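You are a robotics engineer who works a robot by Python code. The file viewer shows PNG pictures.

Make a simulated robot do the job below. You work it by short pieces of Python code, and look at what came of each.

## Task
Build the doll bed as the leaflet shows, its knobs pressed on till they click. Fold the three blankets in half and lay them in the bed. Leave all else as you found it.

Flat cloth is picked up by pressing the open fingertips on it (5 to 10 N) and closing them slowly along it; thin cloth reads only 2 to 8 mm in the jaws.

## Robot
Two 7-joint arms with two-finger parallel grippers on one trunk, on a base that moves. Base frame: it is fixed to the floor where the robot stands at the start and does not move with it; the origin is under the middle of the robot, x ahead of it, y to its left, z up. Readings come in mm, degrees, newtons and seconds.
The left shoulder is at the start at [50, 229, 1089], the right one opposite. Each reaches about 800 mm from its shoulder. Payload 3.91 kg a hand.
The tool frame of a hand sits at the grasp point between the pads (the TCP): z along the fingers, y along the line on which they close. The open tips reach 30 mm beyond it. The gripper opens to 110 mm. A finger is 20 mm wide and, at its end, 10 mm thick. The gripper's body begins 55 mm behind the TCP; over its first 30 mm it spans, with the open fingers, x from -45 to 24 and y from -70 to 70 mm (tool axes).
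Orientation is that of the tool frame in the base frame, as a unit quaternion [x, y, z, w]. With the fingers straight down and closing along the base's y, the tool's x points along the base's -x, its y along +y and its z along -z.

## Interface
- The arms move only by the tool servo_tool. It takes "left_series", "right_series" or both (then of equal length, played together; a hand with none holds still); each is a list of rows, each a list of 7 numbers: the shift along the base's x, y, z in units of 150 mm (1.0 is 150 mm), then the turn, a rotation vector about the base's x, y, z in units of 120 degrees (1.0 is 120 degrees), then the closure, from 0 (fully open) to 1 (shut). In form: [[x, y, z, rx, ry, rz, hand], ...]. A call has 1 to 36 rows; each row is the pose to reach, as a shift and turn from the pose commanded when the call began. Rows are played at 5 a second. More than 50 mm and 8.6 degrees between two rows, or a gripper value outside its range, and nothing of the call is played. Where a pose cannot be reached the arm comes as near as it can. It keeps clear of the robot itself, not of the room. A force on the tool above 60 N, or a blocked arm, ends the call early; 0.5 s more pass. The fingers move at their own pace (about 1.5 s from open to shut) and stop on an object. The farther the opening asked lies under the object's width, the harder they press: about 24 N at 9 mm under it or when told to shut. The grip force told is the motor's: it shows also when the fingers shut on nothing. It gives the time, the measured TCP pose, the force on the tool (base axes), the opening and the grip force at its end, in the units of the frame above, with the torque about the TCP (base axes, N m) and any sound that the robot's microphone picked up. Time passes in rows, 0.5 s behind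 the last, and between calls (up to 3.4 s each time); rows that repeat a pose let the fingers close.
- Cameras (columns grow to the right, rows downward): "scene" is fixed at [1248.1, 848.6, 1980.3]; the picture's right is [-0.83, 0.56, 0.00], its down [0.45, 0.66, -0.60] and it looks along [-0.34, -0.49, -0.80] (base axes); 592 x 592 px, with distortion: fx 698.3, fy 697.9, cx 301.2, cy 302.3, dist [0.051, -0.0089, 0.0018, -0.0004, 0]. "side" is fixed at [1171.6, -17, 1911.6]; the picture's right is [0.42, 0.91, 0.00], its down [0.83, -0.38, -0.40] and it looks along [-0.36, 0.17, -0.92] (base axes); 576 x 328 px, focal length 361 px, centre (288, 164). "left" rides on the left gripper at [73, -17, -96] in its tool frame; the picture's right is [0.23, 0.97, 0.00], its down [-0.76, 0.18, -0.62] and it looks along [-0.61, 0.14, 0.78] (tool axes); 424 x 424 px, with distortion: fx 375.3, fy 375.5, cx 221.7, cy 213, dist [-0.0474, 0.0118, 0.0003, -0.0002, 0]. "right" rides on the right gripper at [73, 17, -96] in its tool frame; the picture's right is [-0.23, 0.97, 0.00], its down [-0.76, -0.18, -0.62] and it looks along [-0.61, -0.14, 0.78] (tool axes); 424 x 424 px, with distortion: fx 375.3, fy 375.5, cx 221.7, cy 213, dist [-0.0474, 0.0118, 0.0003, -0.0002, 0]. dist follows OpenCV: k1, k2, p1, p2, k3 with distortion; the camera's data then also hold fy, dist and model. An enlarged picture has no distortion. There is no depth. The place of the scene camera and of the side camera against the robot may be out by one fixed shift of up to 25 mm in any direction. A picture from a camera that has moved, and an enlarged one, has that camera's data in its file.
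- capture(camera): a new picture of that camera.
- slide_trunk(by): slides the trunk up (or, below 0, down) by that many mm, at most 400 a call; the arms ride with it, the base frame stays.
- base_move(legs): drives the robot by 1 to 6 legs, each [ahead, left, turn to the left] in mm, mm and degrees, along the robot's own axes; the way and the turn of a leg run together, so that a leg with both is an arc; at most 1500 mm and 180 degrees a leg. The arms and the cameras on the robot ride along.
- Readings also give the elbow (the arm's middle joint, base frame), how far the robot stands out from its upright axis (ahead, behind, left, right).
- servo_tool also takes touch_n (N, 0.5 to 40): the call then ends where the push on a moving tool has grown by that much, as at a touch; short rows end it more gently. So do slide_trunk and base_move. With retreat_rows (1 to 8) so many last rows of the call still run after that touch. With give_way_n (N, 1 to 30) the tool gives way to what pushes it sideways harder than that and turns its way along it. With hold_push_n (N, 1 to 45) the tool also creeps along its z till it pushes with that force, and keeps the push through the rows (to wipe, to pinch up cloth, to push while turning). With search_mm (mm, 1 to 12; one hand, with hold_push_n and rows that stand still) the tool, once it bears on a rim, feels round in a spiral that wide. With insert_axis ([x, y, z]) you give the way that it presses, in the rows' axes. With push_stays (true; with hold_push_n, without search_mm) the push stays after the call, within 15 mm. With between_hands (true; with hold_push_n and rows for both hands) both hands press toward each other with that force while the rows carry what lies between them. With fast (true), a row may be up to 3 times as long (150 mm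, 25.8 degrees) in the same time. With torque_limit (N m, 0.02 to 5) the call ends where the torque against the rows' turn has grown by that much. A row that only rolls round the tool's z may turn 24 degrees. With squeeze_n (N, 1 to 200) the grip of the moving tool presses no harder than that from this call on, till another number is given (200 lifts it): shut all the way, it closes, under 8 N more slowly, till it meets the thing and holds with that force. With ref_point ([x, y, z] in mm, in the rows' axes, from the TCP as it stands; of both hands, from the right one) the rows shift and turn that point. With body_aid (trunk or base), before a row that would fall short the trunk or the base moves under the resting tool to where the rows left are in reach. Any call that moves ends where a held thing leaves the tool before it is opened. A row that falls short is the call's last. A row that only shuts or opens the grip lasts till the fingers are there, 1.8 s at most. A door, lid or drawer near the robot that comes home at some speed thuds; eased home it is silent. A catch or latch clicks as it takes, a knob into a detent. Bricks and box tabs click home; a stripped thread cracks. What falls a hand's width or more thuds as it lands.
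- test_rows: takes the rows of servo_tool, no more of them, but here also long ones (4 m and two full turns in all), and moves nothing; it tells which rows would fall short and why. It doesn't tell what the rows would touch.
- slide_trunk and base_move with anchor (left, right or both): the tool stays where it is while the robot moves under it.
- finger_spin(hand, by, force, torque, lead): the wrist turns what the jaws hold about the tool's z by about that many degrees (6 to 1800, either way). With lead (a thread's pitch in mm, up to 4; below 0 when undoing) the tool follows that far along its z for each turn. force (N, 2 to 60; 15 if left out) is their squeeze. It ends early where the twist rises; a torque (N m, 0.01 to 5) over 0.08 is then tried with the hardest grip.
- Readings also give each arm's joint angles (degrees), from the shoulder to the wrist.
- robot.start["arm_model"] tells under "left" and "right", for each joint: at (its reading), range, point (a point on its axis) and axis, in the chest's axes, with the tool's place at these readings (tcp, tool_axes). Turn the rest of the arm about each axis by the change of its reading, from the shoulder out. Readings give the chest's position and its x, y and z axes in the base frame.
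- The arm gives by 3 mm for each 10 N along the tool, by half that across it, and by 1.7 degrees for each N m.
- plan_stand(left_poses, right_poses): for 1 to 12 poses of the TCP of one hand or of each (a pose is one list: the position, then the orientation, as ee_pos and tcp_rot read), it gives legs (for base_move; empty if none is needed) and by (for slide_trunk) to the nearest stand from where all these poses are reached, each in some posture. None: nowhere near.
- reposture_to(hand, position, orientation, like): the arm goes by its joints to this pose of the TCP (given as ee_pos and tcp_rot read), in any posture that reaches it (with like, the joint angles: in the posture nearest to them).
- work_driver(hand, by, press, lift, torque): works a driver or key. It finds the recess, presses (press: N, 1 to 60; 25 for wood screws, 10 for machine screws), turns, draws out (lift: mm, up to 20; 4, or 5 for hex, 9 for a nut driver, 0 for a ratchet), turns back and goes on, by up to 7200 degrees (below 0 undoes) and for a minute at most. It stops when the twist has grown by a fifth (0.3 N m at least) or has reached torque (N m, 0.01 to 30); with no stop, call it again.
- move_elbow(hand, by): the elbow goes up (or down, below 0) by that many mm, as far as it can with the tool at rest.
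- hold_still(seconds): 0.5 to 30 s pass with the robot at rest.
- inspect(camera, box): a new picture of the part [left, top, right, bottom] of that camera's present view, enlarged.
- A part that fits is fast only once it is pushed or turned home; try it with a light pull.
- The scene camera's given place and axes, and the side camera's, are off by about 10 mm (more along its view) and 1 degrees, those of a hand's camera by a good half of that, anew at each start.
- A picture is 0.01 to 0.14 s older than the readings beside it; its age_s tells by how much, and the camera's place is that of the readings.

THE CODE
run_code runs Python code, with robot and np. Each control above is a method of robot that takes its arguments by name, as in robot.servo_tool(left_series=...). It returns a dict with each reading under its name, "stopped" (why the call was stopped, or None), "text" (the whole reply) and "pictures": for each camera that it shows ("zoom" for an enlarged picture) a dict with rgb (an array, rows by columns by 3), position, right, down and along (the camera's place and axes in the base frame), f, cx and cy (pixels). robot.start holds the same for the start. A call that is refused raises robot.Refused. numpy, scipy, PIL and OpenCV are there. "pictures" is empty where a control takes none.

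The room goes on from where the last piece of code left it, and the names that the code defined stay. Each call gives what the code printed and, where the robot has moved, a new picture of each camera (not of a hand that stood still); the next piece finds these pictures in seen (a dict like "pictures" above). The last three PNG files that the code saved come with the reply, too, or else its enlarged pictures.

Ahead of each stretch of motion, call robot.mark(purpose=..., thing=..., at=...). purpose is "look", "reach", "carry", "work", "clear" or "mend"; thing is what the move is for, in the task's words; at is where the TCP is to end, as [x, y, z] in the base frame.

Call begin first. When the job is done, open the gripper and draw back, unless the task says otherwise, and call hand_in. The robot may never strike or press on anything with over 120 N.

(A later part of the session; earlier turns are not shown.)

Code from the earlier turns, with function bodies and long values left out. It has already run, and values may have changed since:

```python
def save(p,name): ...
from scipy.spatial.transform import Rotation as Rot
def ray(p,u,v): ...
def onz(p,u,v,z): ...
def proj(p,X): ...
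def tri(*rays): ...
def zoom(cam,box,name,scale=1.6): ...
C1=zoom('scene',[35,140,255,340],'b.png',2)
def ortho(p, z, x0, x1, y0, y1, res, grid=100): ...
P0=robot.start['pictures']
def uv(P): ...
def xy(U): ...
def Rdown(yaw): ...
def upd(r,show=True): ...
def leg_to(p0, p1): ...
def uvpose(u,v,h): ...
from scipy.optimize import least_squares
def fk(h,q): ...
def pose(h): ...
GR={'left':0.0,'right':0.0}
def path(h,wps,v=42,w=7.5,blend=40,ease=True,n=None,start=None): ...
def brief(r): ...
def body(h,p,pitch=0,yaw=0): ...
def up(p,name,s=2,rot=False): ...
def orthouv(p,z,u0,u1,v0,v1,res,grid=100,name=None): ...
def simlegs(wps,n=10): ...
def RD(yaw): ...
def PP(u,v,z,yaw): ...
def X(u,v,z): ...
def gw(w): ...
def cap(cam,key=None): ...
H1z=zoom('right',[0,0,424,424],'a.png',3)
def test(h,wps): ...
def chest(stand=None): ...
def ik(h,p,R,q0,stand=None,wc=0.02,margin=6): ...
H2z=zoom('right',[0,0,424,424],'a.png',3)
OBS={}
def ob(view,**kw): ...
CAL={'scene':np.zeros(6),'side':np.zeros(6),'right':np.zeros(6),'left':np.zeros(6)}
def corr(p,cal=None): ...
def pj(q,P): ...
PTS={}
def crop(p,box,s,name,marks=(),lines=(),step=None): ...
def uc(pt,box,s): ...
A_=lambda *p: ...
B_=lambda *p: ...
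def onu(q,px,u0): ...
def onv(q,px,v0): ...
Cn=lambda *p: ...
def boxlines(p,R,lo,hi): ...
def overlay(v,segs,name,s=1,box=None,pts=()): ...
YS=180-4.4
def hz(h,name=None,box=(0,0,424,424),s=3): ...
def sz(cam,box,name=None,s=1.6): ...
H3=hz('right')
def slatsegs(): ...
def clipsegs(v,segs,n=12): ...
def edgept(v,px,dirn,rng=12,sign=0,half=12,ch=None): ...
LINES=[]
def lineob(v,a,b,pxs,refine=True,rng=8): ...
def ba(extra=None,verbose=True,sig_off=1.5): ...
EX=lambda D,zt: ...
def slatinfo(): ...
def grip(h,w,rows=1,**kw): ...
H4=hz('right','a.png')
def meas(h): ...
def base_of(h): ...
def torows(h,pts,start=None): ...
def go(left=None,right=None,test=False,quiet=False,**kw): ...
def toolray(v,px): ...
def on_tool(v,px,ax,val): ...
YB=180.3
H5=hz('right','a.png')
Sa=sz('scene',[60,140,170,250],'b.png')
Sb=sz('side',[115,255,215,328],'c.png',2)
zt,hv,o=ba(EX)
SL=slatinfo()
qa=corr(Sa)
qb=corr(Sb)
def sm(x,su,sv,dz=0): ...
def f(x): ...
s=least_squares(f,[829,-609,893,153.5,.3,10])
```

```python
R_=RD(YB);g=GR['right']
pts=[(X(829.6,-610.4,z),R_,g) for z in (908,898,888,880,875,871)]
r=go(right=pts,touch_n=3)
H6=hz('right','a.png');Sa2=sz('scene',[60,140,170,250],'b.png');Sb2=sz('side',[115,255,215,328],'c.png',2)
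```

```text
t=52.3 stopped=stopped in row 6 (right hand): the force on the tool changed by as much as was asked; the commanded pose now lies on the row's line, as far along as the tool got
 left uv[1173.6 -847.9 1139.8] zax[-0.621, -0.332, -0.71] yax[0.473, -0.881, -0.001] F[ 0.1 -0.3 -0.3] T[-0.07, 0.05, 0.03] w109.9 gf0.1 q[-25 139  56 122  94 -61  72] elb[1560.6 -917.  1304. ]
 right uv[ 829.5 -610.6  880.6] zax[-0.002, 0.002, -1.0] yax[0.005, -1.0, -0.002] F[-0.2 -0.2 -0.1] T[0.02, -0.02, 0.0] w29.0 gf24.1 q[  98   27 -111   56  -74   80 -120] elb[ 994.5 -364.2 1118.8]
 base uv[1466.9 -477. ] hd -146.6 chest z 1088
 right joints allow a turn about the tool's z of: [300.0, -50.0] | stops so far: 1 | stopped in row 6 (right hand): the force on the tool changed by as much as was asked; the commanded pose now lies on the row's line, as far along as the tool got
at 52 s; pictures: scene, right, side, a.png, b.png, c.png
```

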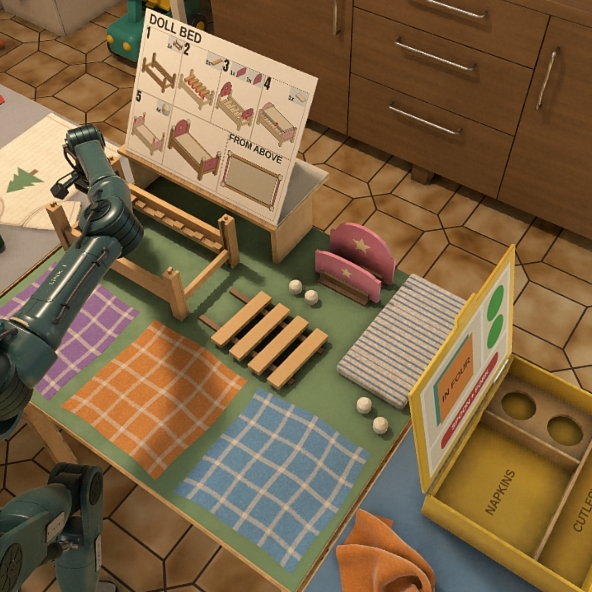

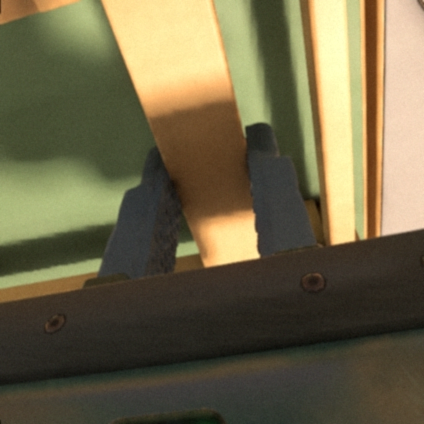

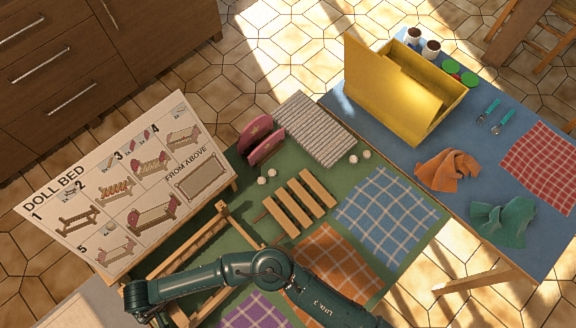

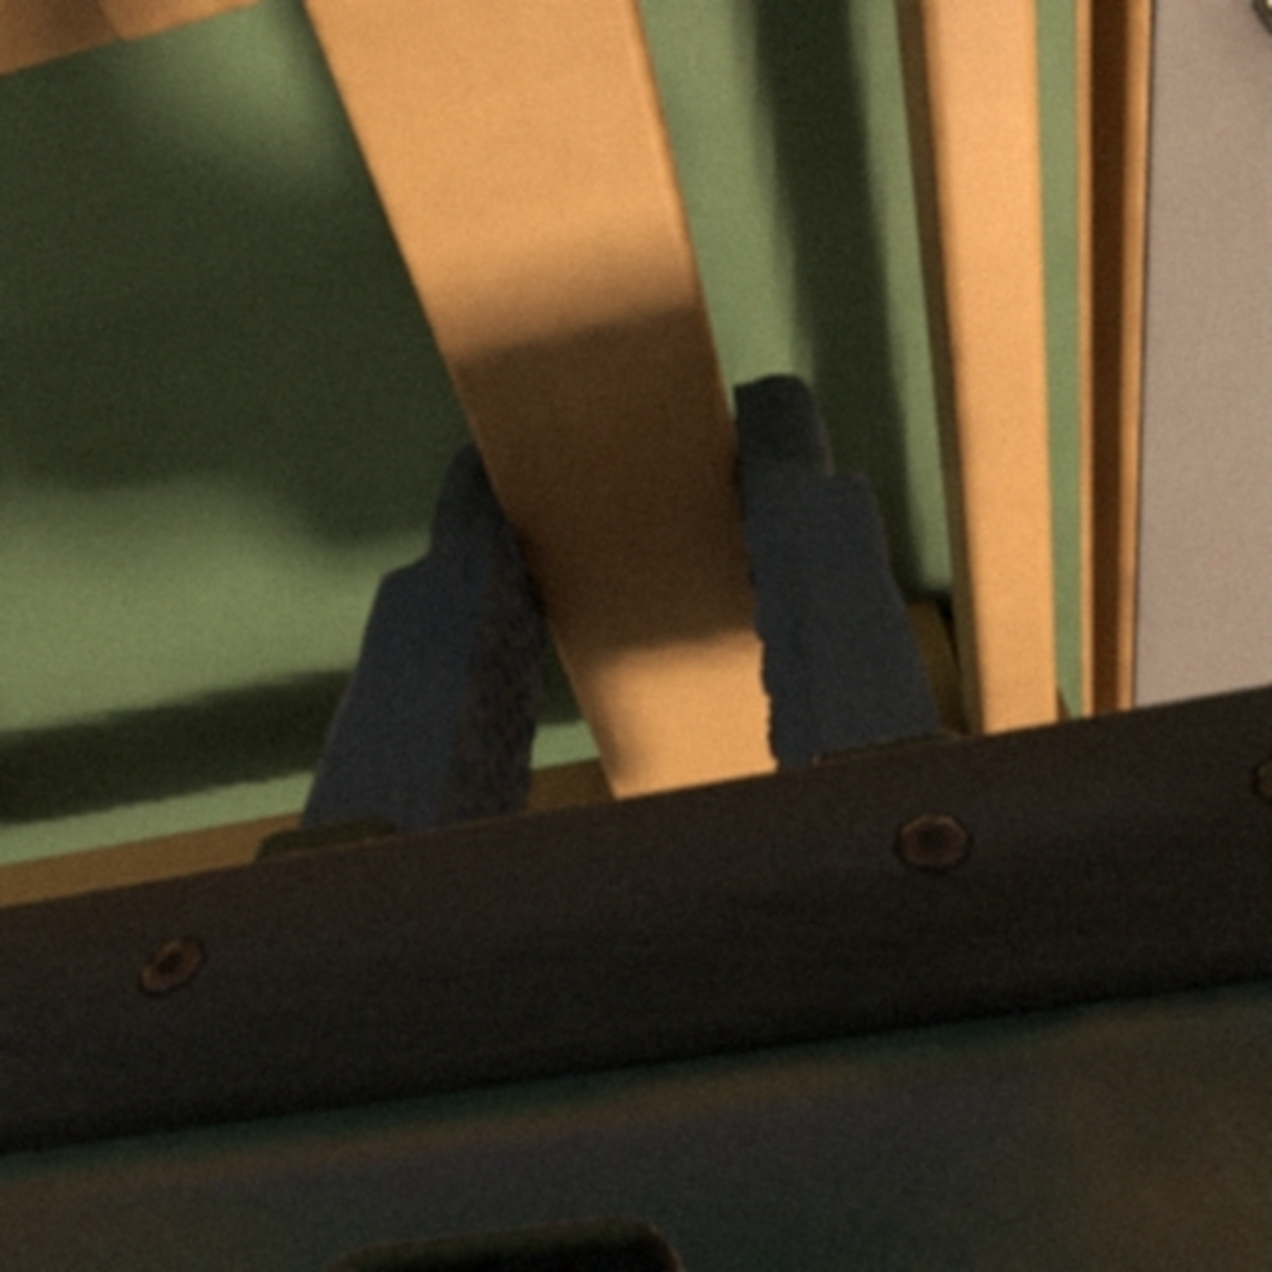

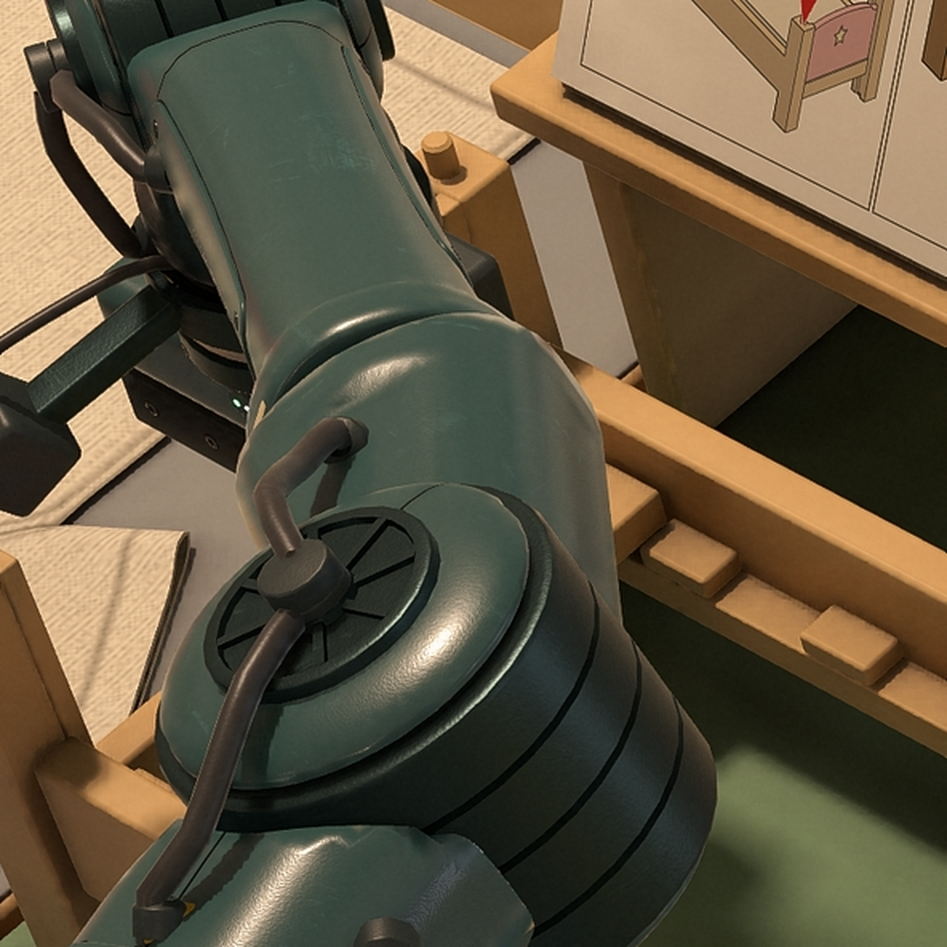

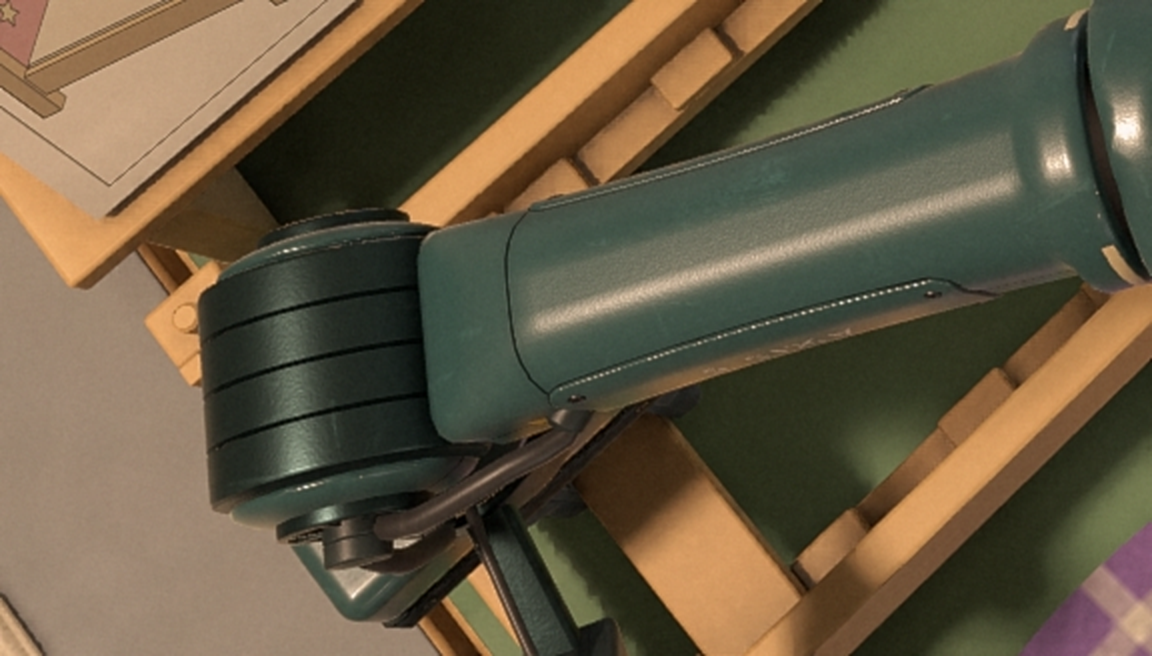

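```python
POCK={1:-609.9,2:-553.9,3:-497.9,4:-441.8,5:-385.8};UB=827.9
def release_and_fetch(i,zrel):
    p,R=pose('right');U=uv(p);g=GR['right']
    robot.mark(purpose='clear',thing='slat %d'%(i-1),at=list(X(U[0],U[1],930)))
    pts=[(X(U[0],U[1],zrel),R,g),(X(U[0],U[1],zrel),R,gw(42))]
    r=go(right=pts,quiet=True);print('released',uv(r['right_ee_pos']),r['right_ft_force'],r['right_width'])
    tu,tv=SL[i][0]-0.6,SL[i][1]-1.5
    robot.mark(purpose='reach',thing='slat %d'%i,at=list(X(tu,tv,829)))
    pr=path('right',[(X(U[0],U[1],940),None,gw(42)),(X(830,-345,945) if U[1]<-420 else X(832,-320,945),RD(177),gw(44)),(X(tu,tv,925),RD(YS),gw(44)),(X(tu,tv,829),None,gw(44))],blend=[30,60,45])
    pr+=[pr[-1],(pr[-1][0],pr[-1][1],gw(18))]
    r=go(right=pr)
    return r
def carry_slat(i):
    U=uv(pose('right')[0])
    robot.mark(purpose='carry',thing='slat %d'%i,at=list(X(UB+1.5,POCK[i]-.6,877)))
    pr=path('right',[(X(U[0],U[1],905),None),(X(U[0]-10,min(U[1],-255) ,1000),RD(YS+1.5)),(X(UB+1.5,POCK[i]-.6,1000),RD(YB)),(X(UB+1.5,POCK[i]-.6,915),None)],blend=[40,40,40])
    print([uv(a[0]).round().tolist() for a in pr])
    return go(right=pr)
r=release_and_fetch(2,877.8)
Sa3=sz('scene',[85,160,245,320],'b.png')
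```

```text
released [ 829.3 -610.1  877.4] [0.1, -0.1, 0.3] 42.0
t=57.2 stopped=None
 left uv[1174.1 -848.1 1139.8] zax[-0.621, -0.333, -0.71] yax[0.475, -0.88, -0.002] F[ 0.  -0.2 -0.7] T[-0.1, 0.08, 0.05] w109.9 gf0.2 q[-25 139  56 122  93 -61  72] elb[1560.6 -917.  1304. ]
 right uv[ 856.5 -221.2  831.5] zax[-0.005, 0.005, -1.0] yax[-0.074, -0.997, -0.005] F[ 0.4 -0.   5.7] T[0.06, 0.0, -0.01] w29.0 gf24.1 q[ 104   89 -116   91  -90   78 -140] elb[1107.6  -67.9 1084.9]
 base uv[1466.9 -477. ] hd -146.6 chest z 1088
 right joints allow a turn about the tool's z of: [310.0, -30.0] | stops so far: 1
at 57 s; pictures: scene, right, side, b.png
```

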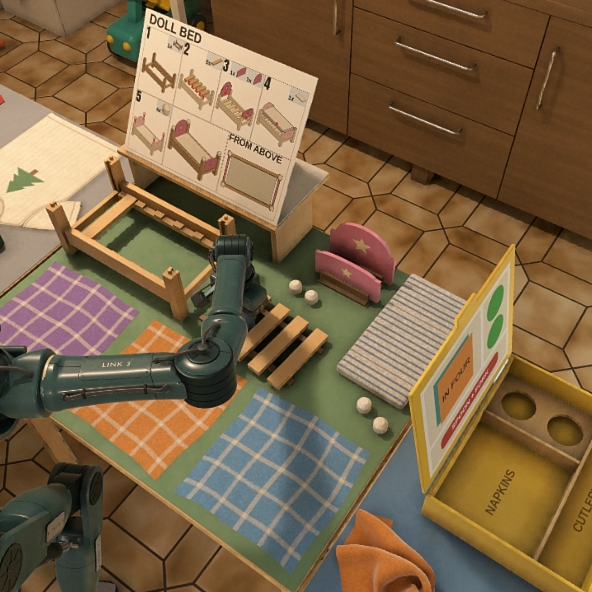

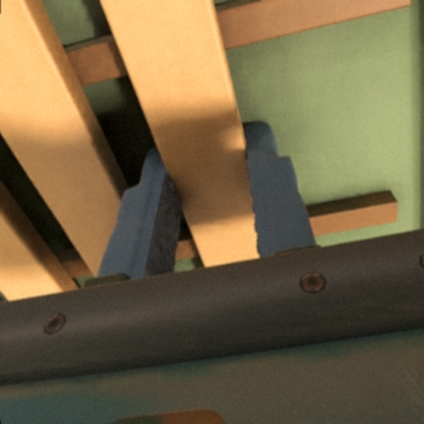

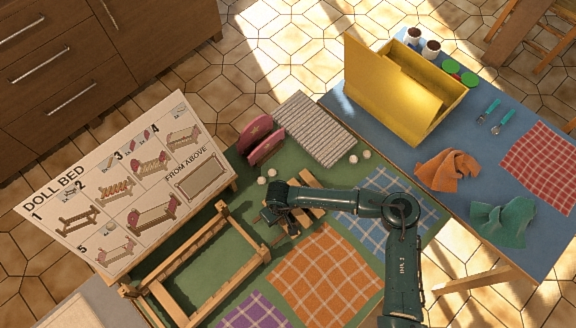

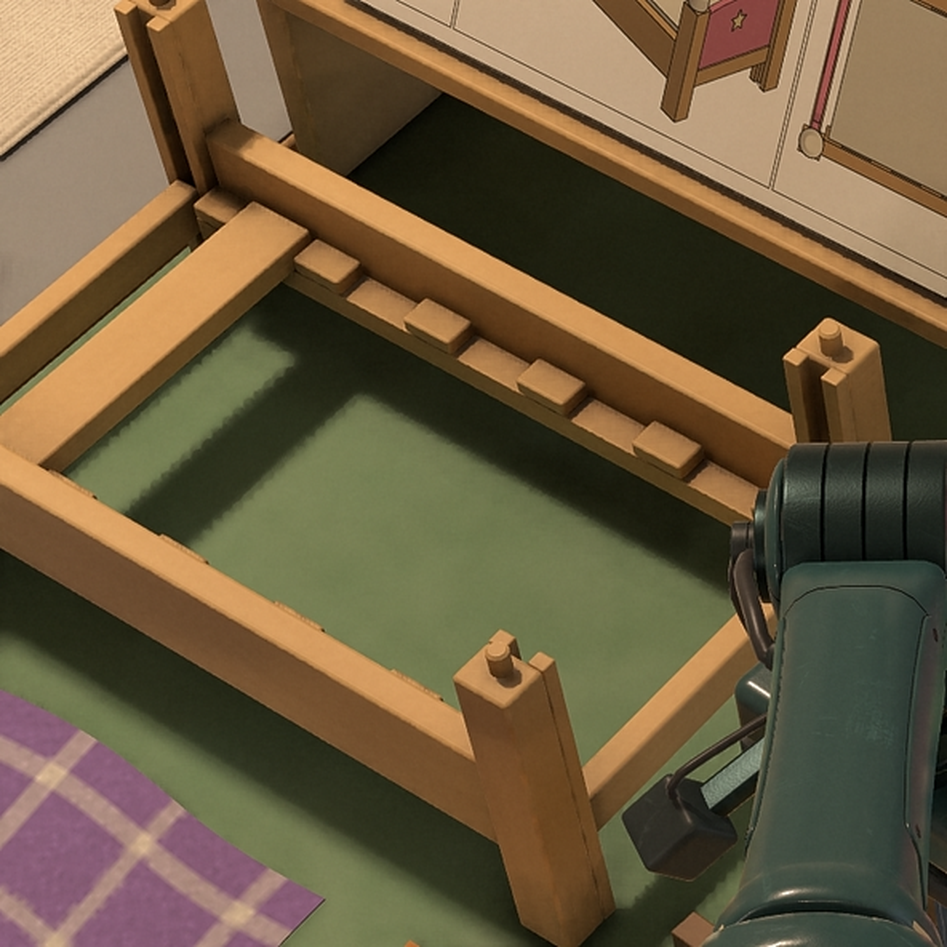

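```python
H7=hz('right','a.png')
crop(H4,(600,0,900,500),2.4,'b.png',step=50)
```

```text
at 57 s; pictures: a.png, b.png
```

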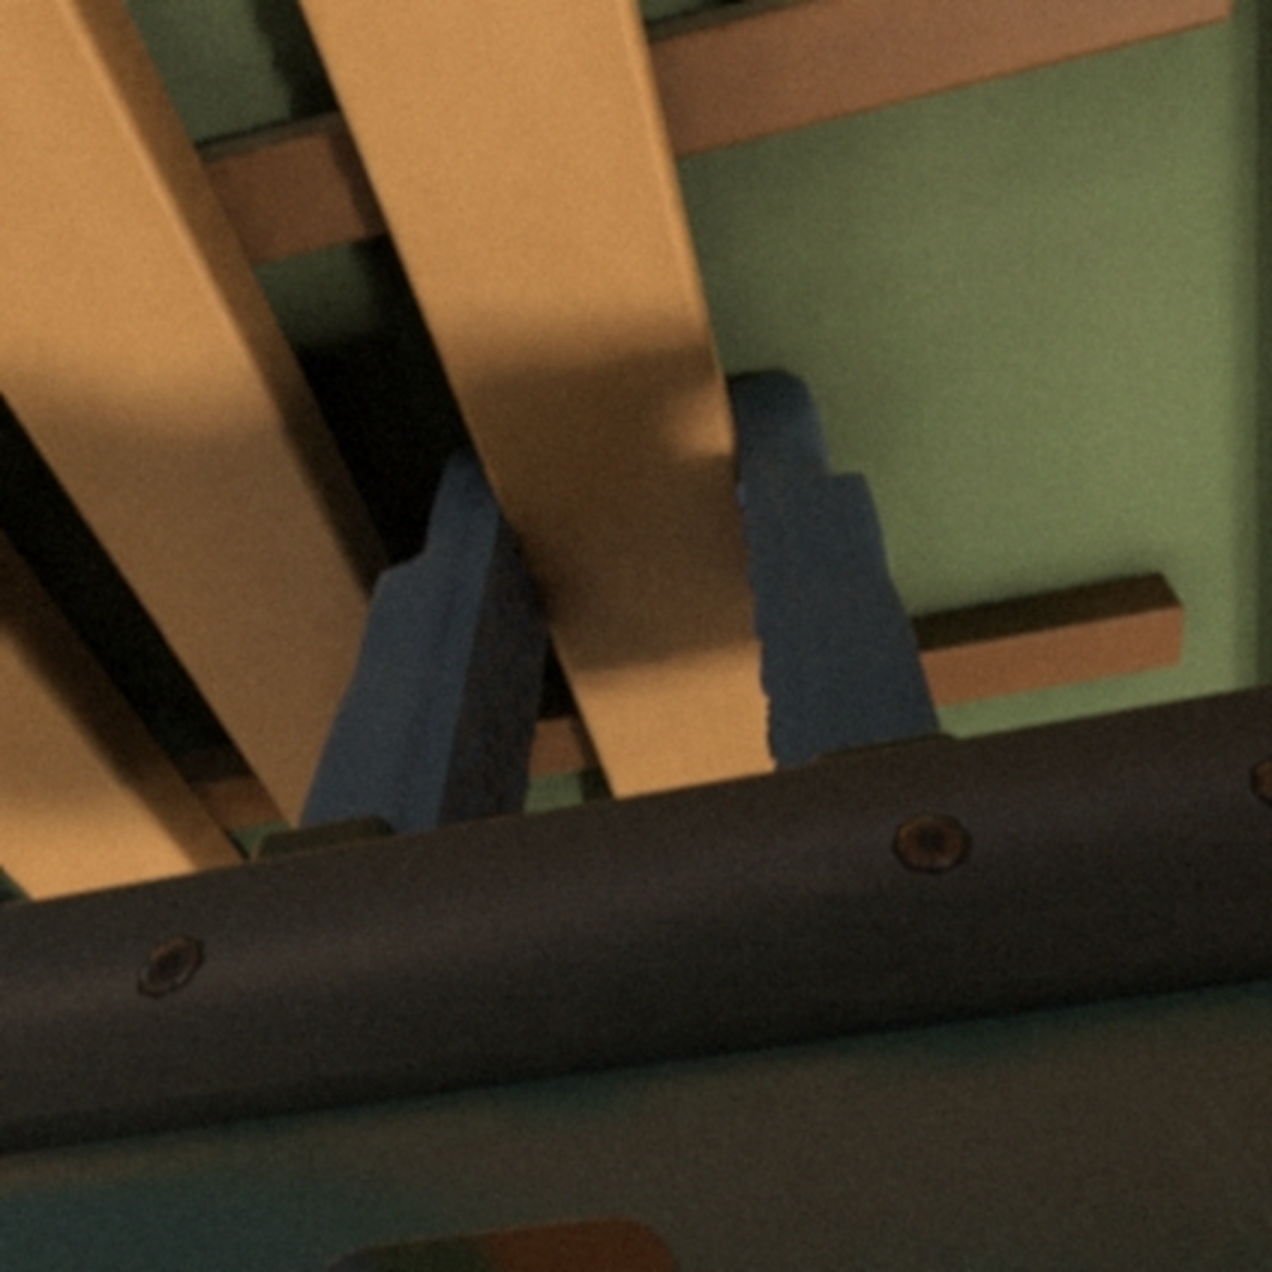

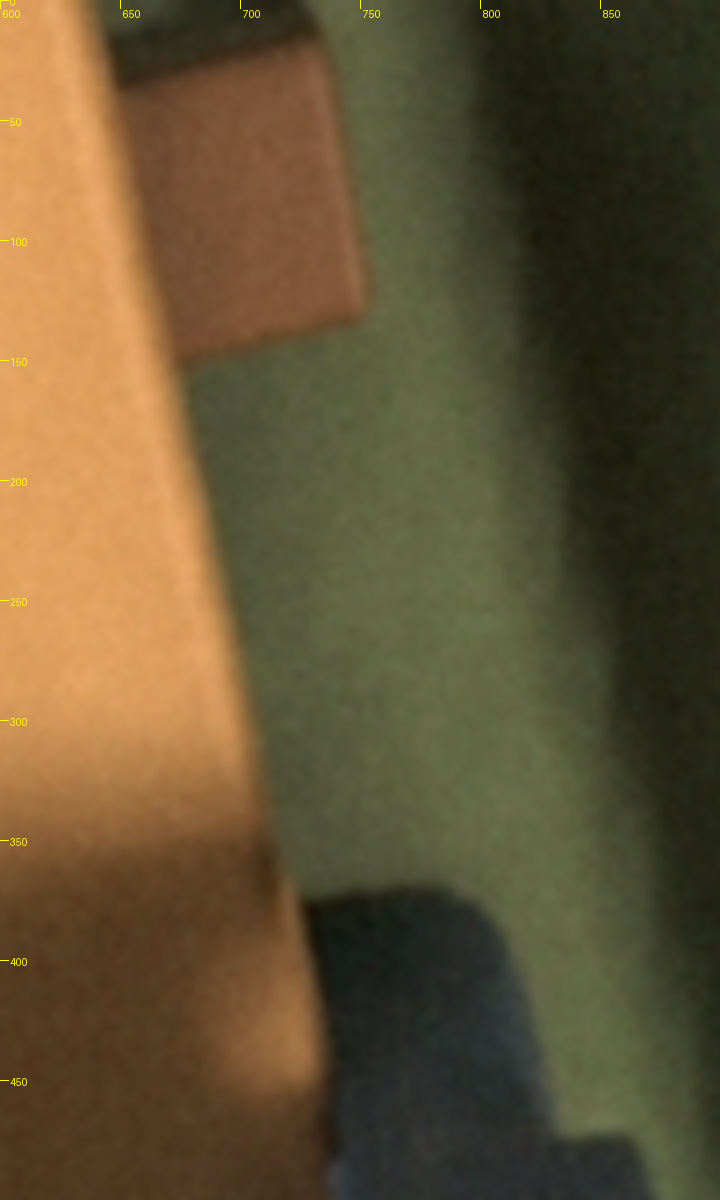

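```python
print(tri(ray(corr(H4),754,131),ray(corr(H7),1231,16)),tri(ray(corr(H3),754,50),ray(corr(H4),754,131)),tri(ray(corr(H3),754,50),ray(corr(H7),1231,16)))
for z in (807,812): print(z,'stick top',uv(onz(corr(H7),1185,607,z)),uv(onz(corr(H7),1181,661,z)),uv(onz(corr(H7),1231,16,z)),uv(onz(corr(H4),754,131,z)),uv(onz(corr(H4),735,14,z)))
a=uv(onz(corr(H7),1185,607,807));print(onu(corr(H7),(1162,573),a[0]))
print([np.round(v['tcp'][0],1) for v in (H1z,H2z,H3,H4,H5,H7)])
for v in (H3,H4,H7):
    p,R=v['tcp'];print(R.inv().apply(np.array(v['position'])-p),v['f'],v['cx'],v['cy'])
```

```text
(array([935.4,  25.1, 797.8]), [0.3, 0.3]) (array([936.4,  25.9, 803.2]), [0.4, 0.4]) (array([935.8,  25.9, 799.4]), [0.1, 0.1])
807 stick top [ 817.1 -286.9  807. ] [ 807.2 -286.1  807. ] [ 890.6 -292.8  807. ] [ 889.7 -296.4  807. ] [ 900.5 -297.4  807. ]
812 stick top [ 821.6 -285.2  812. ] [ 812.1 -284.5  812. ] [ 892.  -290.9  812. ] [ 891.  -296.4  812. ] [ 901.3 -297.4  812. ]
[ 817.1 -286.6  798.8]
[array([1077.3, -139.5, 1089.9]), array([ 985.2,   50.6, 1089.8]), array([892.1,  39.7, 871.6]), array([893.1,  36.3, 831.6]), array([ 987.6, -289.1,  915.4]), array([880.5,  85.1, 831.5])]
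[ 71.7  17.  -96.6] 1095.6 665.5 640.3
[ 71.9  16.9 -96.8] 1095.6 665.5 640.3
[ 71.9  17.2 -96.9] 1095.6 665.5 640.3
at 57 s; pictures: none, as the robot has not moved
```

```python
import copy
CAL_old=copy.deepcopy(CAL);PTS_old=copy.deepcopy(PTS);SL_old=dict(SL)
PR0=dict(P0['right']);PR0['cam']='right';PR0['tcp']=(np.array(robot.start['right_ee_pos']),Rot.from_quat(robot.start['right_tcp_rot']))
FING=[(H1z,(378,469),(10,-35.5,30)),(H1z,(425,572),(-10,-35.5,30)),(H1z,(891,352),(10,35.5,30)),(H3,(456,453),(10,-23.5,30)),(H3,(799,370),(10,23.5,30)),(H5,(735,385),(10,14.5,30))]
ob(H3,stk=(754,50));ob(H4,stk=(754,131));ob(H7,stk=(1231,16))
import re,inspect as _i
def ba(extra=None,verbose=True,sig_off=1.5,nfev=30):
    names=list(OBS);cams=['scene','side','right','left'];ix={n:i for i,n in enumerate(names)}
    hv=[]
    for v in [v for n in names for v,_ in OBS[n]]+[l[0] for l in LINES]:
        if v['cam'] in('left','right') and not any(v['tcp'] is w for w in hv): hv.append(v['tcp'])
    def hi(v): return [i for i,w in enumerate(hv) if w is v['tcp']][0]
    P0_=[]
    for n in names:
        if n in PTS: P0_.append(PTS[n])
        elif len(OBS[n])>1: P0_.append(tri(*[ray(corr(v),*px) for v,px in OBS[n]])[0])
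        else: P0_.append(onz(corr(OBS[n][0][0]),*OBS[n][0][1],800))
    x0=np.r_[np.concatenate([CAL[c] for c in cams]),np.zeros(6*len(hv)),795,np.ravel(P0_)]
    groups={}
    for i,n in enumerate(names):
        for v,px in OBS[n]: groups.setdefault(id(v),(v,[],[]));groups[id(v)][1].append(i);groups[id(v)][2].append(px)
    def unpack(x):
        cal={c:x[6*i:6*i+6] for i,c in enumerate(cams)};o=x[24:24+6*len(hv)].reshape(-1,6);zt=x[24+6*len(hv)];P=x[25+6*len(hv):].reshape(-1,3);return cal,o,zt,P
    def vq(v,cal,o):
        q=corr(v,cal)
        if v['cam'] in('left','right'):
            e=o[hi(v)];Re=Rot.from_rotvec(np.radians(e[3:])).as_matrix();t=v['tcp'][0]
            q['position']=t+Re@(q['position']-t)+e[:3]
            for k in('right','down','along'): q[k]=Re@q[k]
        return q
    def f(x,rep=False):
        cal,o,zt,P=unpack(x);res=[];Q={}
        def gq(v):
            if id(v) not in Q: Q[id(v)]=vq(v,cal,o)
            return Q[id(v)]
        for v,idx,px in groups.values():
            e=pj(gq(v),P[idx])-np.array(px)
            if rep:
                m=np.linalg.norm(e,axis=1);print(v['cam'],len(idx),'rms %.1f'%np.sqrt((m**2).mean()),[(names[idx[j]],round(float(m[j]),1)) for j in np.argsort(-m)[:2]],end='; ')
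            res.append(e.ravel()/v.get('sig',1.5))
        le=[]
        for v,a,b,px in LINES:
            q=gq(v);d=q['right']*(px[0]-q['cx'])+q['down']*(px[1]-q['cy'])+q['along']*q['f']
            n=np.cross(P[ix[a]]-q['position'],P[ix[b]]-q['position']);le.append(n@d/np.linalg.norm(n))
        res.append(np.array(le)/2)
        fe=[]
        for v,px,t in FING:
            p,R=v['tcp'];fe.append(pj(corr(v,cal),p+R.apply(t))[0]-px)
        res.append(np.ravel(fe)/5)
        if rep: print('\nlines',np.array(le),'fing',np.ravel(fe))
        for c in cams:
            s=(np.array([15,15,20,1,1,1.]) if c in('scene','side') else np.array([5,5,8,.6,.6,.6]));res.append(cal[c]/s)
        res.append((o/np.array([sig_off]*3+[.2]*3)).ravel())
        for a,b in TIES: res.append((o[hi(a)]-o[hi(b)])[:3]/.5)
        for v in TOUCH: res.append([(v['tcp'][0][2]+o[hi(v),2]-30-zt)/.7])
        res.append(np.array([(P[i,2]-zt)/.7 for i,n in enumerate(names) if n.startswith('t_')]))
        for pre in (('s1','s2','s3','s4','s5'),('T1','T2','T3','T4','T5')):
            zs=np.array([P[i,2] for i,n in enumerate(names) if n[:2] in pre]);res.append((zs-zs.mean())/.3)
        if extra: res.append(np.array(extra(dict(zip(names,P)),zt)))
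        return np.concatenate(res)
    s=least_squares(f,x0,loss='soft_l1',f_scale=2,x_scale='jac',max_nfev=nfev)
    cal,o,zt,P=unpack(s.x)
    for c in cams: CAL[c]=cal[c].copy()
    PTS.update(dict(zip(names,P)))
    if verbose:
        f(s.x,True)
        with np.printoptions(precision=2):
            print(CAL)
            for t,e in zip(hv,o): print(uv(t[0]).round(),uv(e[:3]),e[3:])
            print('table',zt)
    return zt,hv,o
TIES=[(H3,H4),(H4,H7)];TOUCH=[H4,H7]
zt,hv,o=ba(EX)
for n in PTS:
    if n[0] in 'pk' or n in('T1fp','T2fp','T3fp','T4fp','T2bp','starF','starH','stk'): print(n,uv(PTS[n]))
SL=slatinfo()
```

```text
scene 29 rms 0.9 [('s4d', 1.6), ('s1b', 1.5)]; side 21 rms 1.8 [('k4', 4.1), ('t_oc', 3.2)]; right 29 rms 1.2 [('t_oc', 2.7), ('t_o15', 2.7)]; right 5 rms 0.8 [('s1a', 1.2), ('s1b', 0.9)]; scene 28 rms 1.5 [('t_pa', 4.3), ('T3bp', 2.9)]; side 9 rms 1.6 [('t_o12', 2.4), ('t_p15', 2.2)]; scene 26 rms 1.9 [('t_o15', 7.8), ('t_p13', 2.1)]; right 23 rms 1.5 [('t_o12', 3.5), ('t_o11', 3.0)]; scene 6 rms 2.4 [('T2fp', 4.8), ('T1fp', 2.4)]; side 4 rms 1.4 [('T2fp', 1.8), ('T2bm', 1.3)]; right 7 rms 0.8 [('T3bp', 1.2), ('T3fm', 1.0)]; right 1 rms 0.6 [('stk', 0.6)]; right 1 rms 0.3 [('stk', 0.3)]; 
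lines [-0.3 -2.4 -1.4  1.9 -4.2  0.7  0.8 -1.  -1.7  1.4  1.1 -1. ] fing [ 0.8 -3.5  6.6  7.3 -1.5 -1.5  2.5 -5.2 -2.1  1.7 -5.   1.9]
{'scene': array([-0.89, -1.41,  5.76,  0.28, -0.32,  1.01]), 'side': array([-8.16,  8.17, 12.61,  0.61,  0.21, -0.21]), 'right': array([ 3.55,  1.96, -8.12, -0.01, -0.36,  0.51]), 'left': array([ 0.,  0., -0., -0.,  0., -0.])}
[ 943. -289. 1090.] [-1.09 -0.18  0.63] [ 0.06  0.01 -0.07]
[ 852. -268.  872.] [ 0.13 -0.69 -0.48] [-0.13 -0.03 -0.07]
[ 965. -500. 1090.] [-0.4   1.06  1.29] [0.1  0.02 0.04]
[ 829. -609.  915.] [ 0.91  0.58 -0.15] [-0.01 -0.04 -0.01]
[ 852. -271.  832.] [ 0.39 -0.32 -0.58] [ 0.04 -0.01  0.07]
[ 857. -221.  832.] [ 0.08 -0.29 -0.5 ] [-0.02  0.   -0.06]
table 800.8597704620796
k1 [ 728.8 -181.2  825.5]
k2 [ 732.5 -138.6  825.1]
k3 [884.5  86.  824.6]
k4 [902.5 132.  825.5]
starF [666.5 -95.1 855. ]
starH [609.5 -95.9 884.8]
pC [ 746.  -338.4  948.4]
pD [ 916.7 -338.6  948.3]
pA [ 746.6 -657.7  948.3]
pB [ 917.7 -656.8  948.3]
T2fp [ 767.5 -516.   857.2]
T2bp [ 754.5 -515.5  857.6]
T3fp [ 767.3 -459.9  857.4]
T4fp [ 767.1 -404.   857.4]
T1fp [ 769.  -571.3  857.4]
stk [ 891.6 -298.   805.6]
1 [ 856.5 -271.   820.5] -4.62 152.3 29.2
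2 [ 860.8 -221.6  820.5] -4.71 152.2 29.2
3 [ 864.8 -172.   820.5] -4.66 152.3 29.3
4 [ 868.8 -122.6  820.5] -4.84 152.4 29.3
5 [872.9 -72.1 820.5] -4.8 151.6 29.4
at 57 s; pictures: none, as the robot has not moved
```

```python
POCK={1:-610.4,2:-554.6,3:-499.0,4:-443.1,5:-387.3}
def carry_slat(i,tu,zh=912):
    U=uv(pose('right')[0])
    robot.mark(purpose='carry',thing='slat %d'%i,at=list(X(tu,POCK[i],877)))
    wps=[(X(U[0],U[1],900),None),(X(U[0]-8,min(U[1]-15,-250),998),RD(YS+1.5)),(X(tu,POCK[i],998),RD(YB)),(X(tu,POCK[i],zh),None)]
    pr=path('right',wps,blend=[30,40,35])
    print([uv(a[0]).round().astype(int).tolist() for a in pr])
    return go(right=pr)
r=carry_slat(2,830)
def slatbox(u,v,ztop,yaw=.3):
    return boxlines(X(u,v,ztop),Rot.from_euler('z',20+yaw,degrees=True),(-76.2,-14.7,-11),(76.2,14.7,0))
def check_slat(tu_off,zoff):
    global Sa,Sb,Hh
    U=uv(pose('right')[0]);c=(U[0]+tu_off,U[1],U[2]-zoff)
    px=pj(corr(dict(P0['scene'],cam='scene')),X(*c))[0];Sa=sz('scene',[int(px[0]-52),int(px[1]-50),int(px[0]+52),int(px[1]+50)])
    px=pj(corr(dict(P0['side'],cam='side')),X(*c))[0];t=min(int(px[1]-33),328-66);Sb=sz('side',[int(px[0]-50),t,int(px[0]+50),t+66],None,2)
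    Hh=hz('right','c.png',s=2)
    overlay(Sa,slatbox(*c),'a.png');overlay(Sb,slatbox(*c),'b.png');print('drawn at',c)
check_slat(1.8,12.5)
```

```text
[[857, -221, 854], [856, -223, 896], [854, -232, 936], [850, -245, 974], [847, -270, 995], [845, -309, 998], [842, -351, 998], [840, -392, 998], [837, -433, 998], [835, -475, 998], [832, -516, 998], [830, -547, 988], [830, -555, 953], [830, -555, 924], [830, -555, 912]]
t=60.7 stopped=None
 left uv[1173.6 -847.9 1139.9] zax[-0.621, -0.332, -0.71] yax[0.473, -0.881, -0.001] F[-0.1 -0.2 -0.6] T[-0.1, 0.07, 0.04] w109.9 gf0.0 q[-25 139  56 122  94 -61  72] elb[1560.6 -917.  1304. ]
 right uv[ 829.7 -554.3  912.2] zax[0.001, 0.008, -1.0] yax[0.003, -1.0, -0.008] F[ 0.3  0.1 -0.1] T[-0.02, 0.04, 0.0] w29.0 gf23.8 q[ 102   38 -110   67  -76   83 -120] elb[ 992.4 -305.8 1136.1]
 base uv[1466.9 -477. ] hd -146.6 chest z 1088
 right joints allow a turn about the tool's z of: [300.0, -50.0] | stops so far: 1
drawn at (np.float64(831.4571120831864), np.float64(-554.287043299577), np.float64(899.7))
at 61 s; pictures: scene, right, side, c.png, a.png, b.png
```

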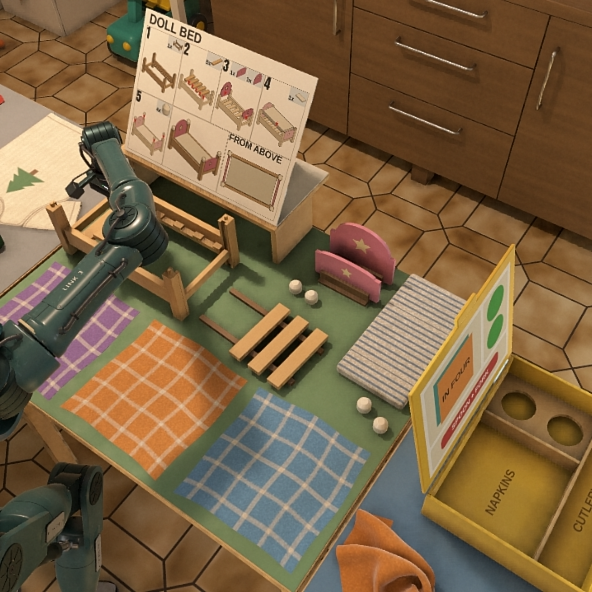

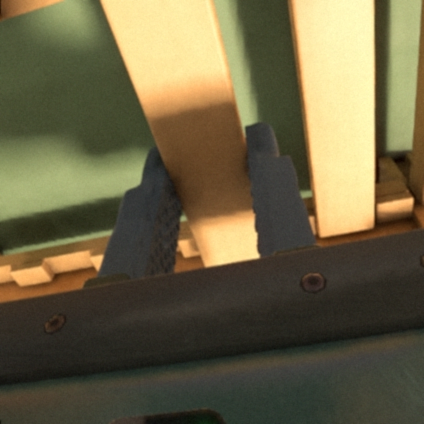

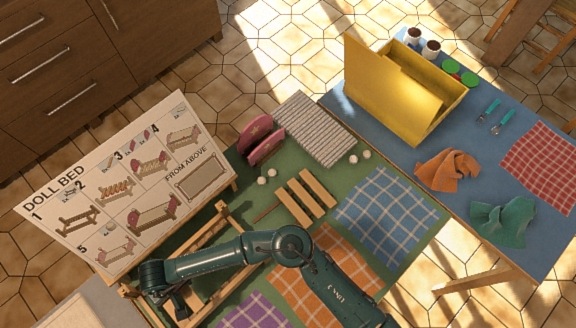

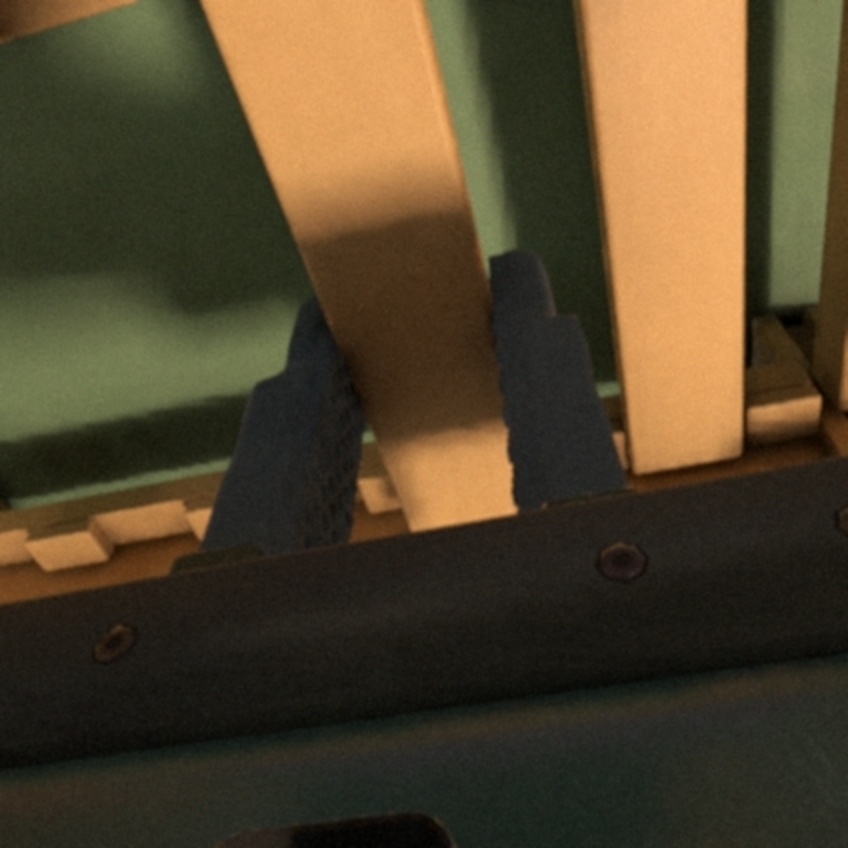

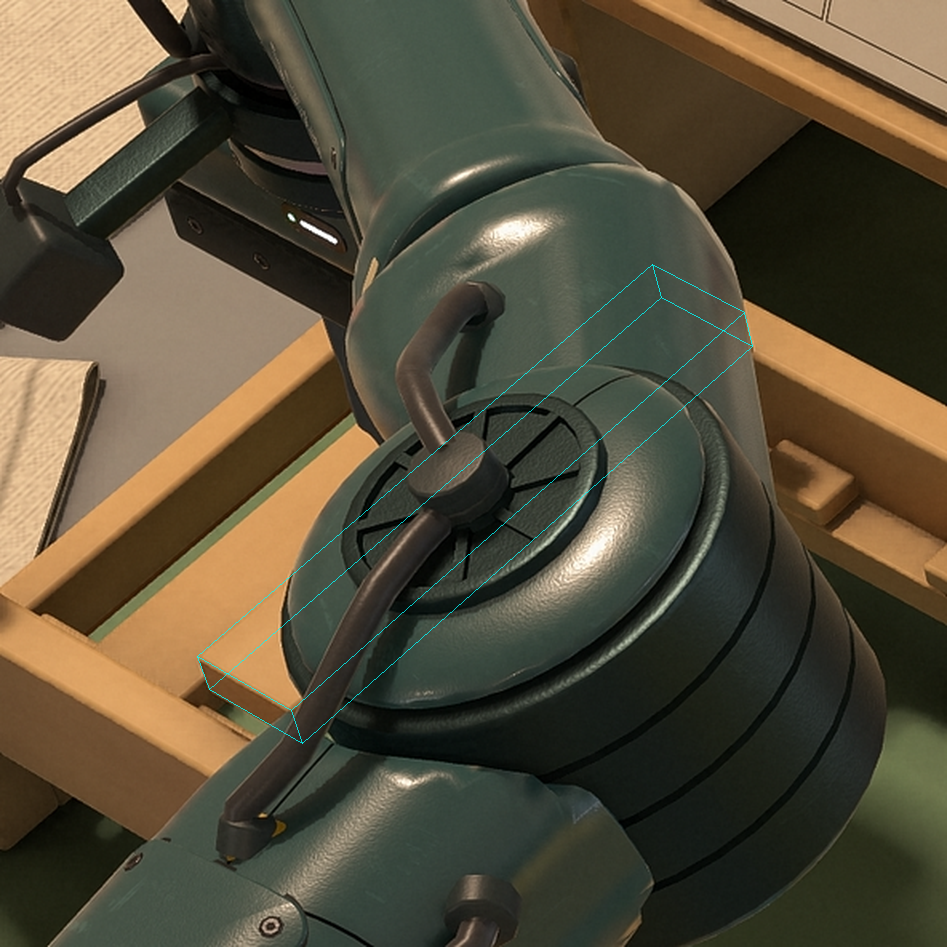

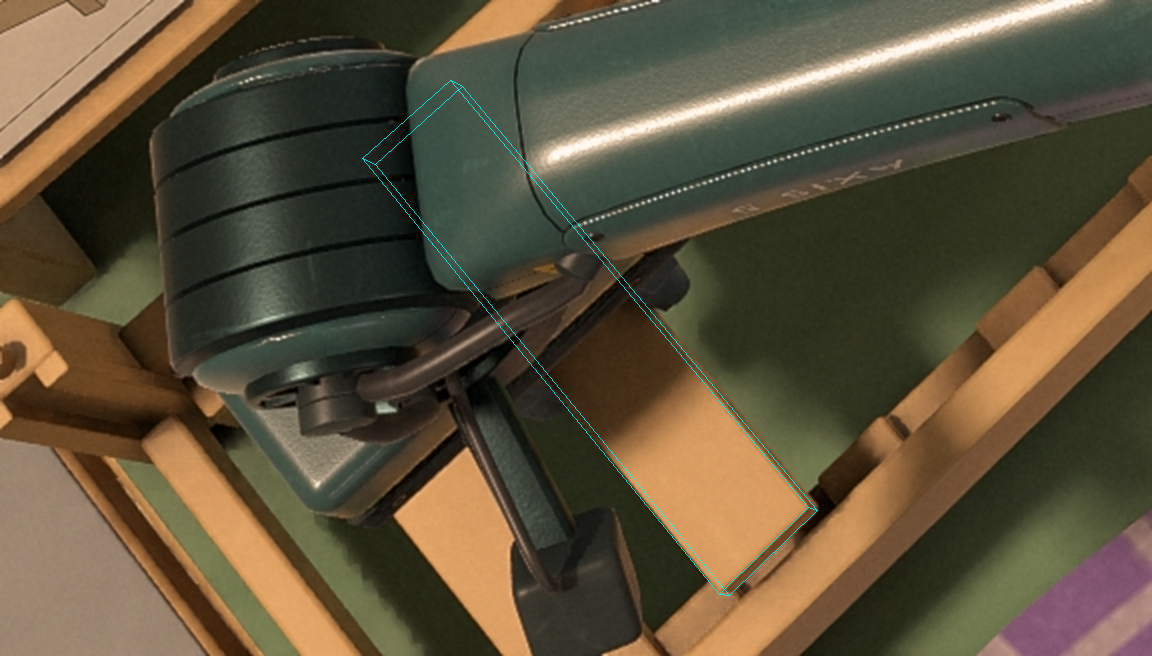

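```python
def set_slat(u,v,zrel):
    p,R=pose('right');z0=uv(p)[2];g=GR['right']
    pts=[(X(u,v,z),RD(YB),g) for z in (z0-6,z0-16,zrel+10,zrel+4,zrel,zrel)]
    r=go(right=pts,touch_n=3,quiet=True);print('set',uv(r['right_ee_pos']),r['right_ft_force'],r['stopped'])
    return r
def release_and_fetch(i):
    p,R=pose('right');U=uv(p)
    robot.mark(purpose='clear',thing='slat %d'%(i-1),at=list(X(U[0],U[1],930)))
    r=go(right=[(p,R,gw(42))],quiet=True)
    tu,tv=SL[i][0]-0.3,SL[i][1]
    robot.mark(purpose='reach',thing='slat %d'%i,at=list(X(tu,tv,834)))
    pr=path('right',[(X(U[0],U[1],945),None,gw(42)),(X(832,-320,950),RD(177),gw(44)),(X(tu,tv,925),RD(YS-.3),gw(44)),(X(tu,tv,834),None,gw(44))],blend=[30,60,45])
    pr+=[pr[-1],(pr[-1][0],pr[-1][1],gw(18))]
    return go(right=pr)
r=set_slat(829.9,-554.6,877.3)
if r['stopped'] is None and abs(r['right_ft_force'][2])<3:
    r=release_and_fetch(3)
    Sc=sz('scene',[85,160,245,320],'d.png')
    if 27<r['right_width']<31:
        r=carry_slat(3,834.2);check_slat(-2.5,14.5)
```

```text
set [ 829.9 -555.1  877.3] [0.0, -0.1, -0.3] None
t=67.3 stopped=None
 left uv[1173.7 -848.  1139.8] zax[-0.621, -0.332, -0.71] yax[0.473, -0.881, -0.001] F[ 0.   0.1 -0.8] T[-0.14, 0.08, 0.07] w109.9 gf0.0 q[-25 139  56 122  94 -61  72] elb[1560.6 -917.  1304. ]
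 right uv[ 864.5 -171.3  833.9] zax[0.0, 0.0, -1.0] yax[-0.086, -0.996, 0.0] F[-0.4 -0.1  0.7] T[0.01, -0.03, 0.0] w29.0 gf23.5 q[ 104   95 -114   90  -91   80 -147] elb[1134.7  -49.  1077. ]
 base uv[1466.9 -477. ] hd -146.6 chest z 1087
 right joints allow a turn about the tool's z of: [310.0, -20.0] | stops so far: 1
[[865, -171, 855], [864, -174, 893], [862, -192, 926], [860, -216, 956], [857, -242, 983], [854, -275, 997], [851, -313, 998], [847, -352, 998], [844, -391, 998], [840, -429, 998], [837, -468, 998], [835, -494, 985], [834, -499, 951], [834, -499, 924], [834, -499, 912]]
t=70.7 stopped=None
 left uv[1173.5 -848.  1139.8] zax[-0.621, -0.332, -0.71] yax[0.473, -0.881, -0.001] F[ 0.3 -0.3 -0.5] T[-0.09, 0.1, 0.03] w109.9 gf0.1 q[-25 139  56 122  94 -61  72] elb[1560.6 -917.  1304. ]
 right uv[ 834.2 -500.   912.3] zax[0.001, 0.004, -1.0] yax[0.003, -1.0, -0.004] F[-0.2  0.3 -0.2] T[-0.01, -0.02, 0.0] w29.0 gf24.0 q[ 100   48 -103   77  -82   86 -119] elb[ 996.9 -248.9 1120. ]
 base uv[1466.9 -477. ] hd -146.6 chest z 1087
 right joints allow a turn about the tool's z of: [290.0, -50.0] | stops so far: 1
drawn at (np.float64(831.709767144878), np.float64(-499.96832339668117), np.float64(897.8))
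at 71 s; pictures: scene, right, side, c.png, a.png, b.png
```

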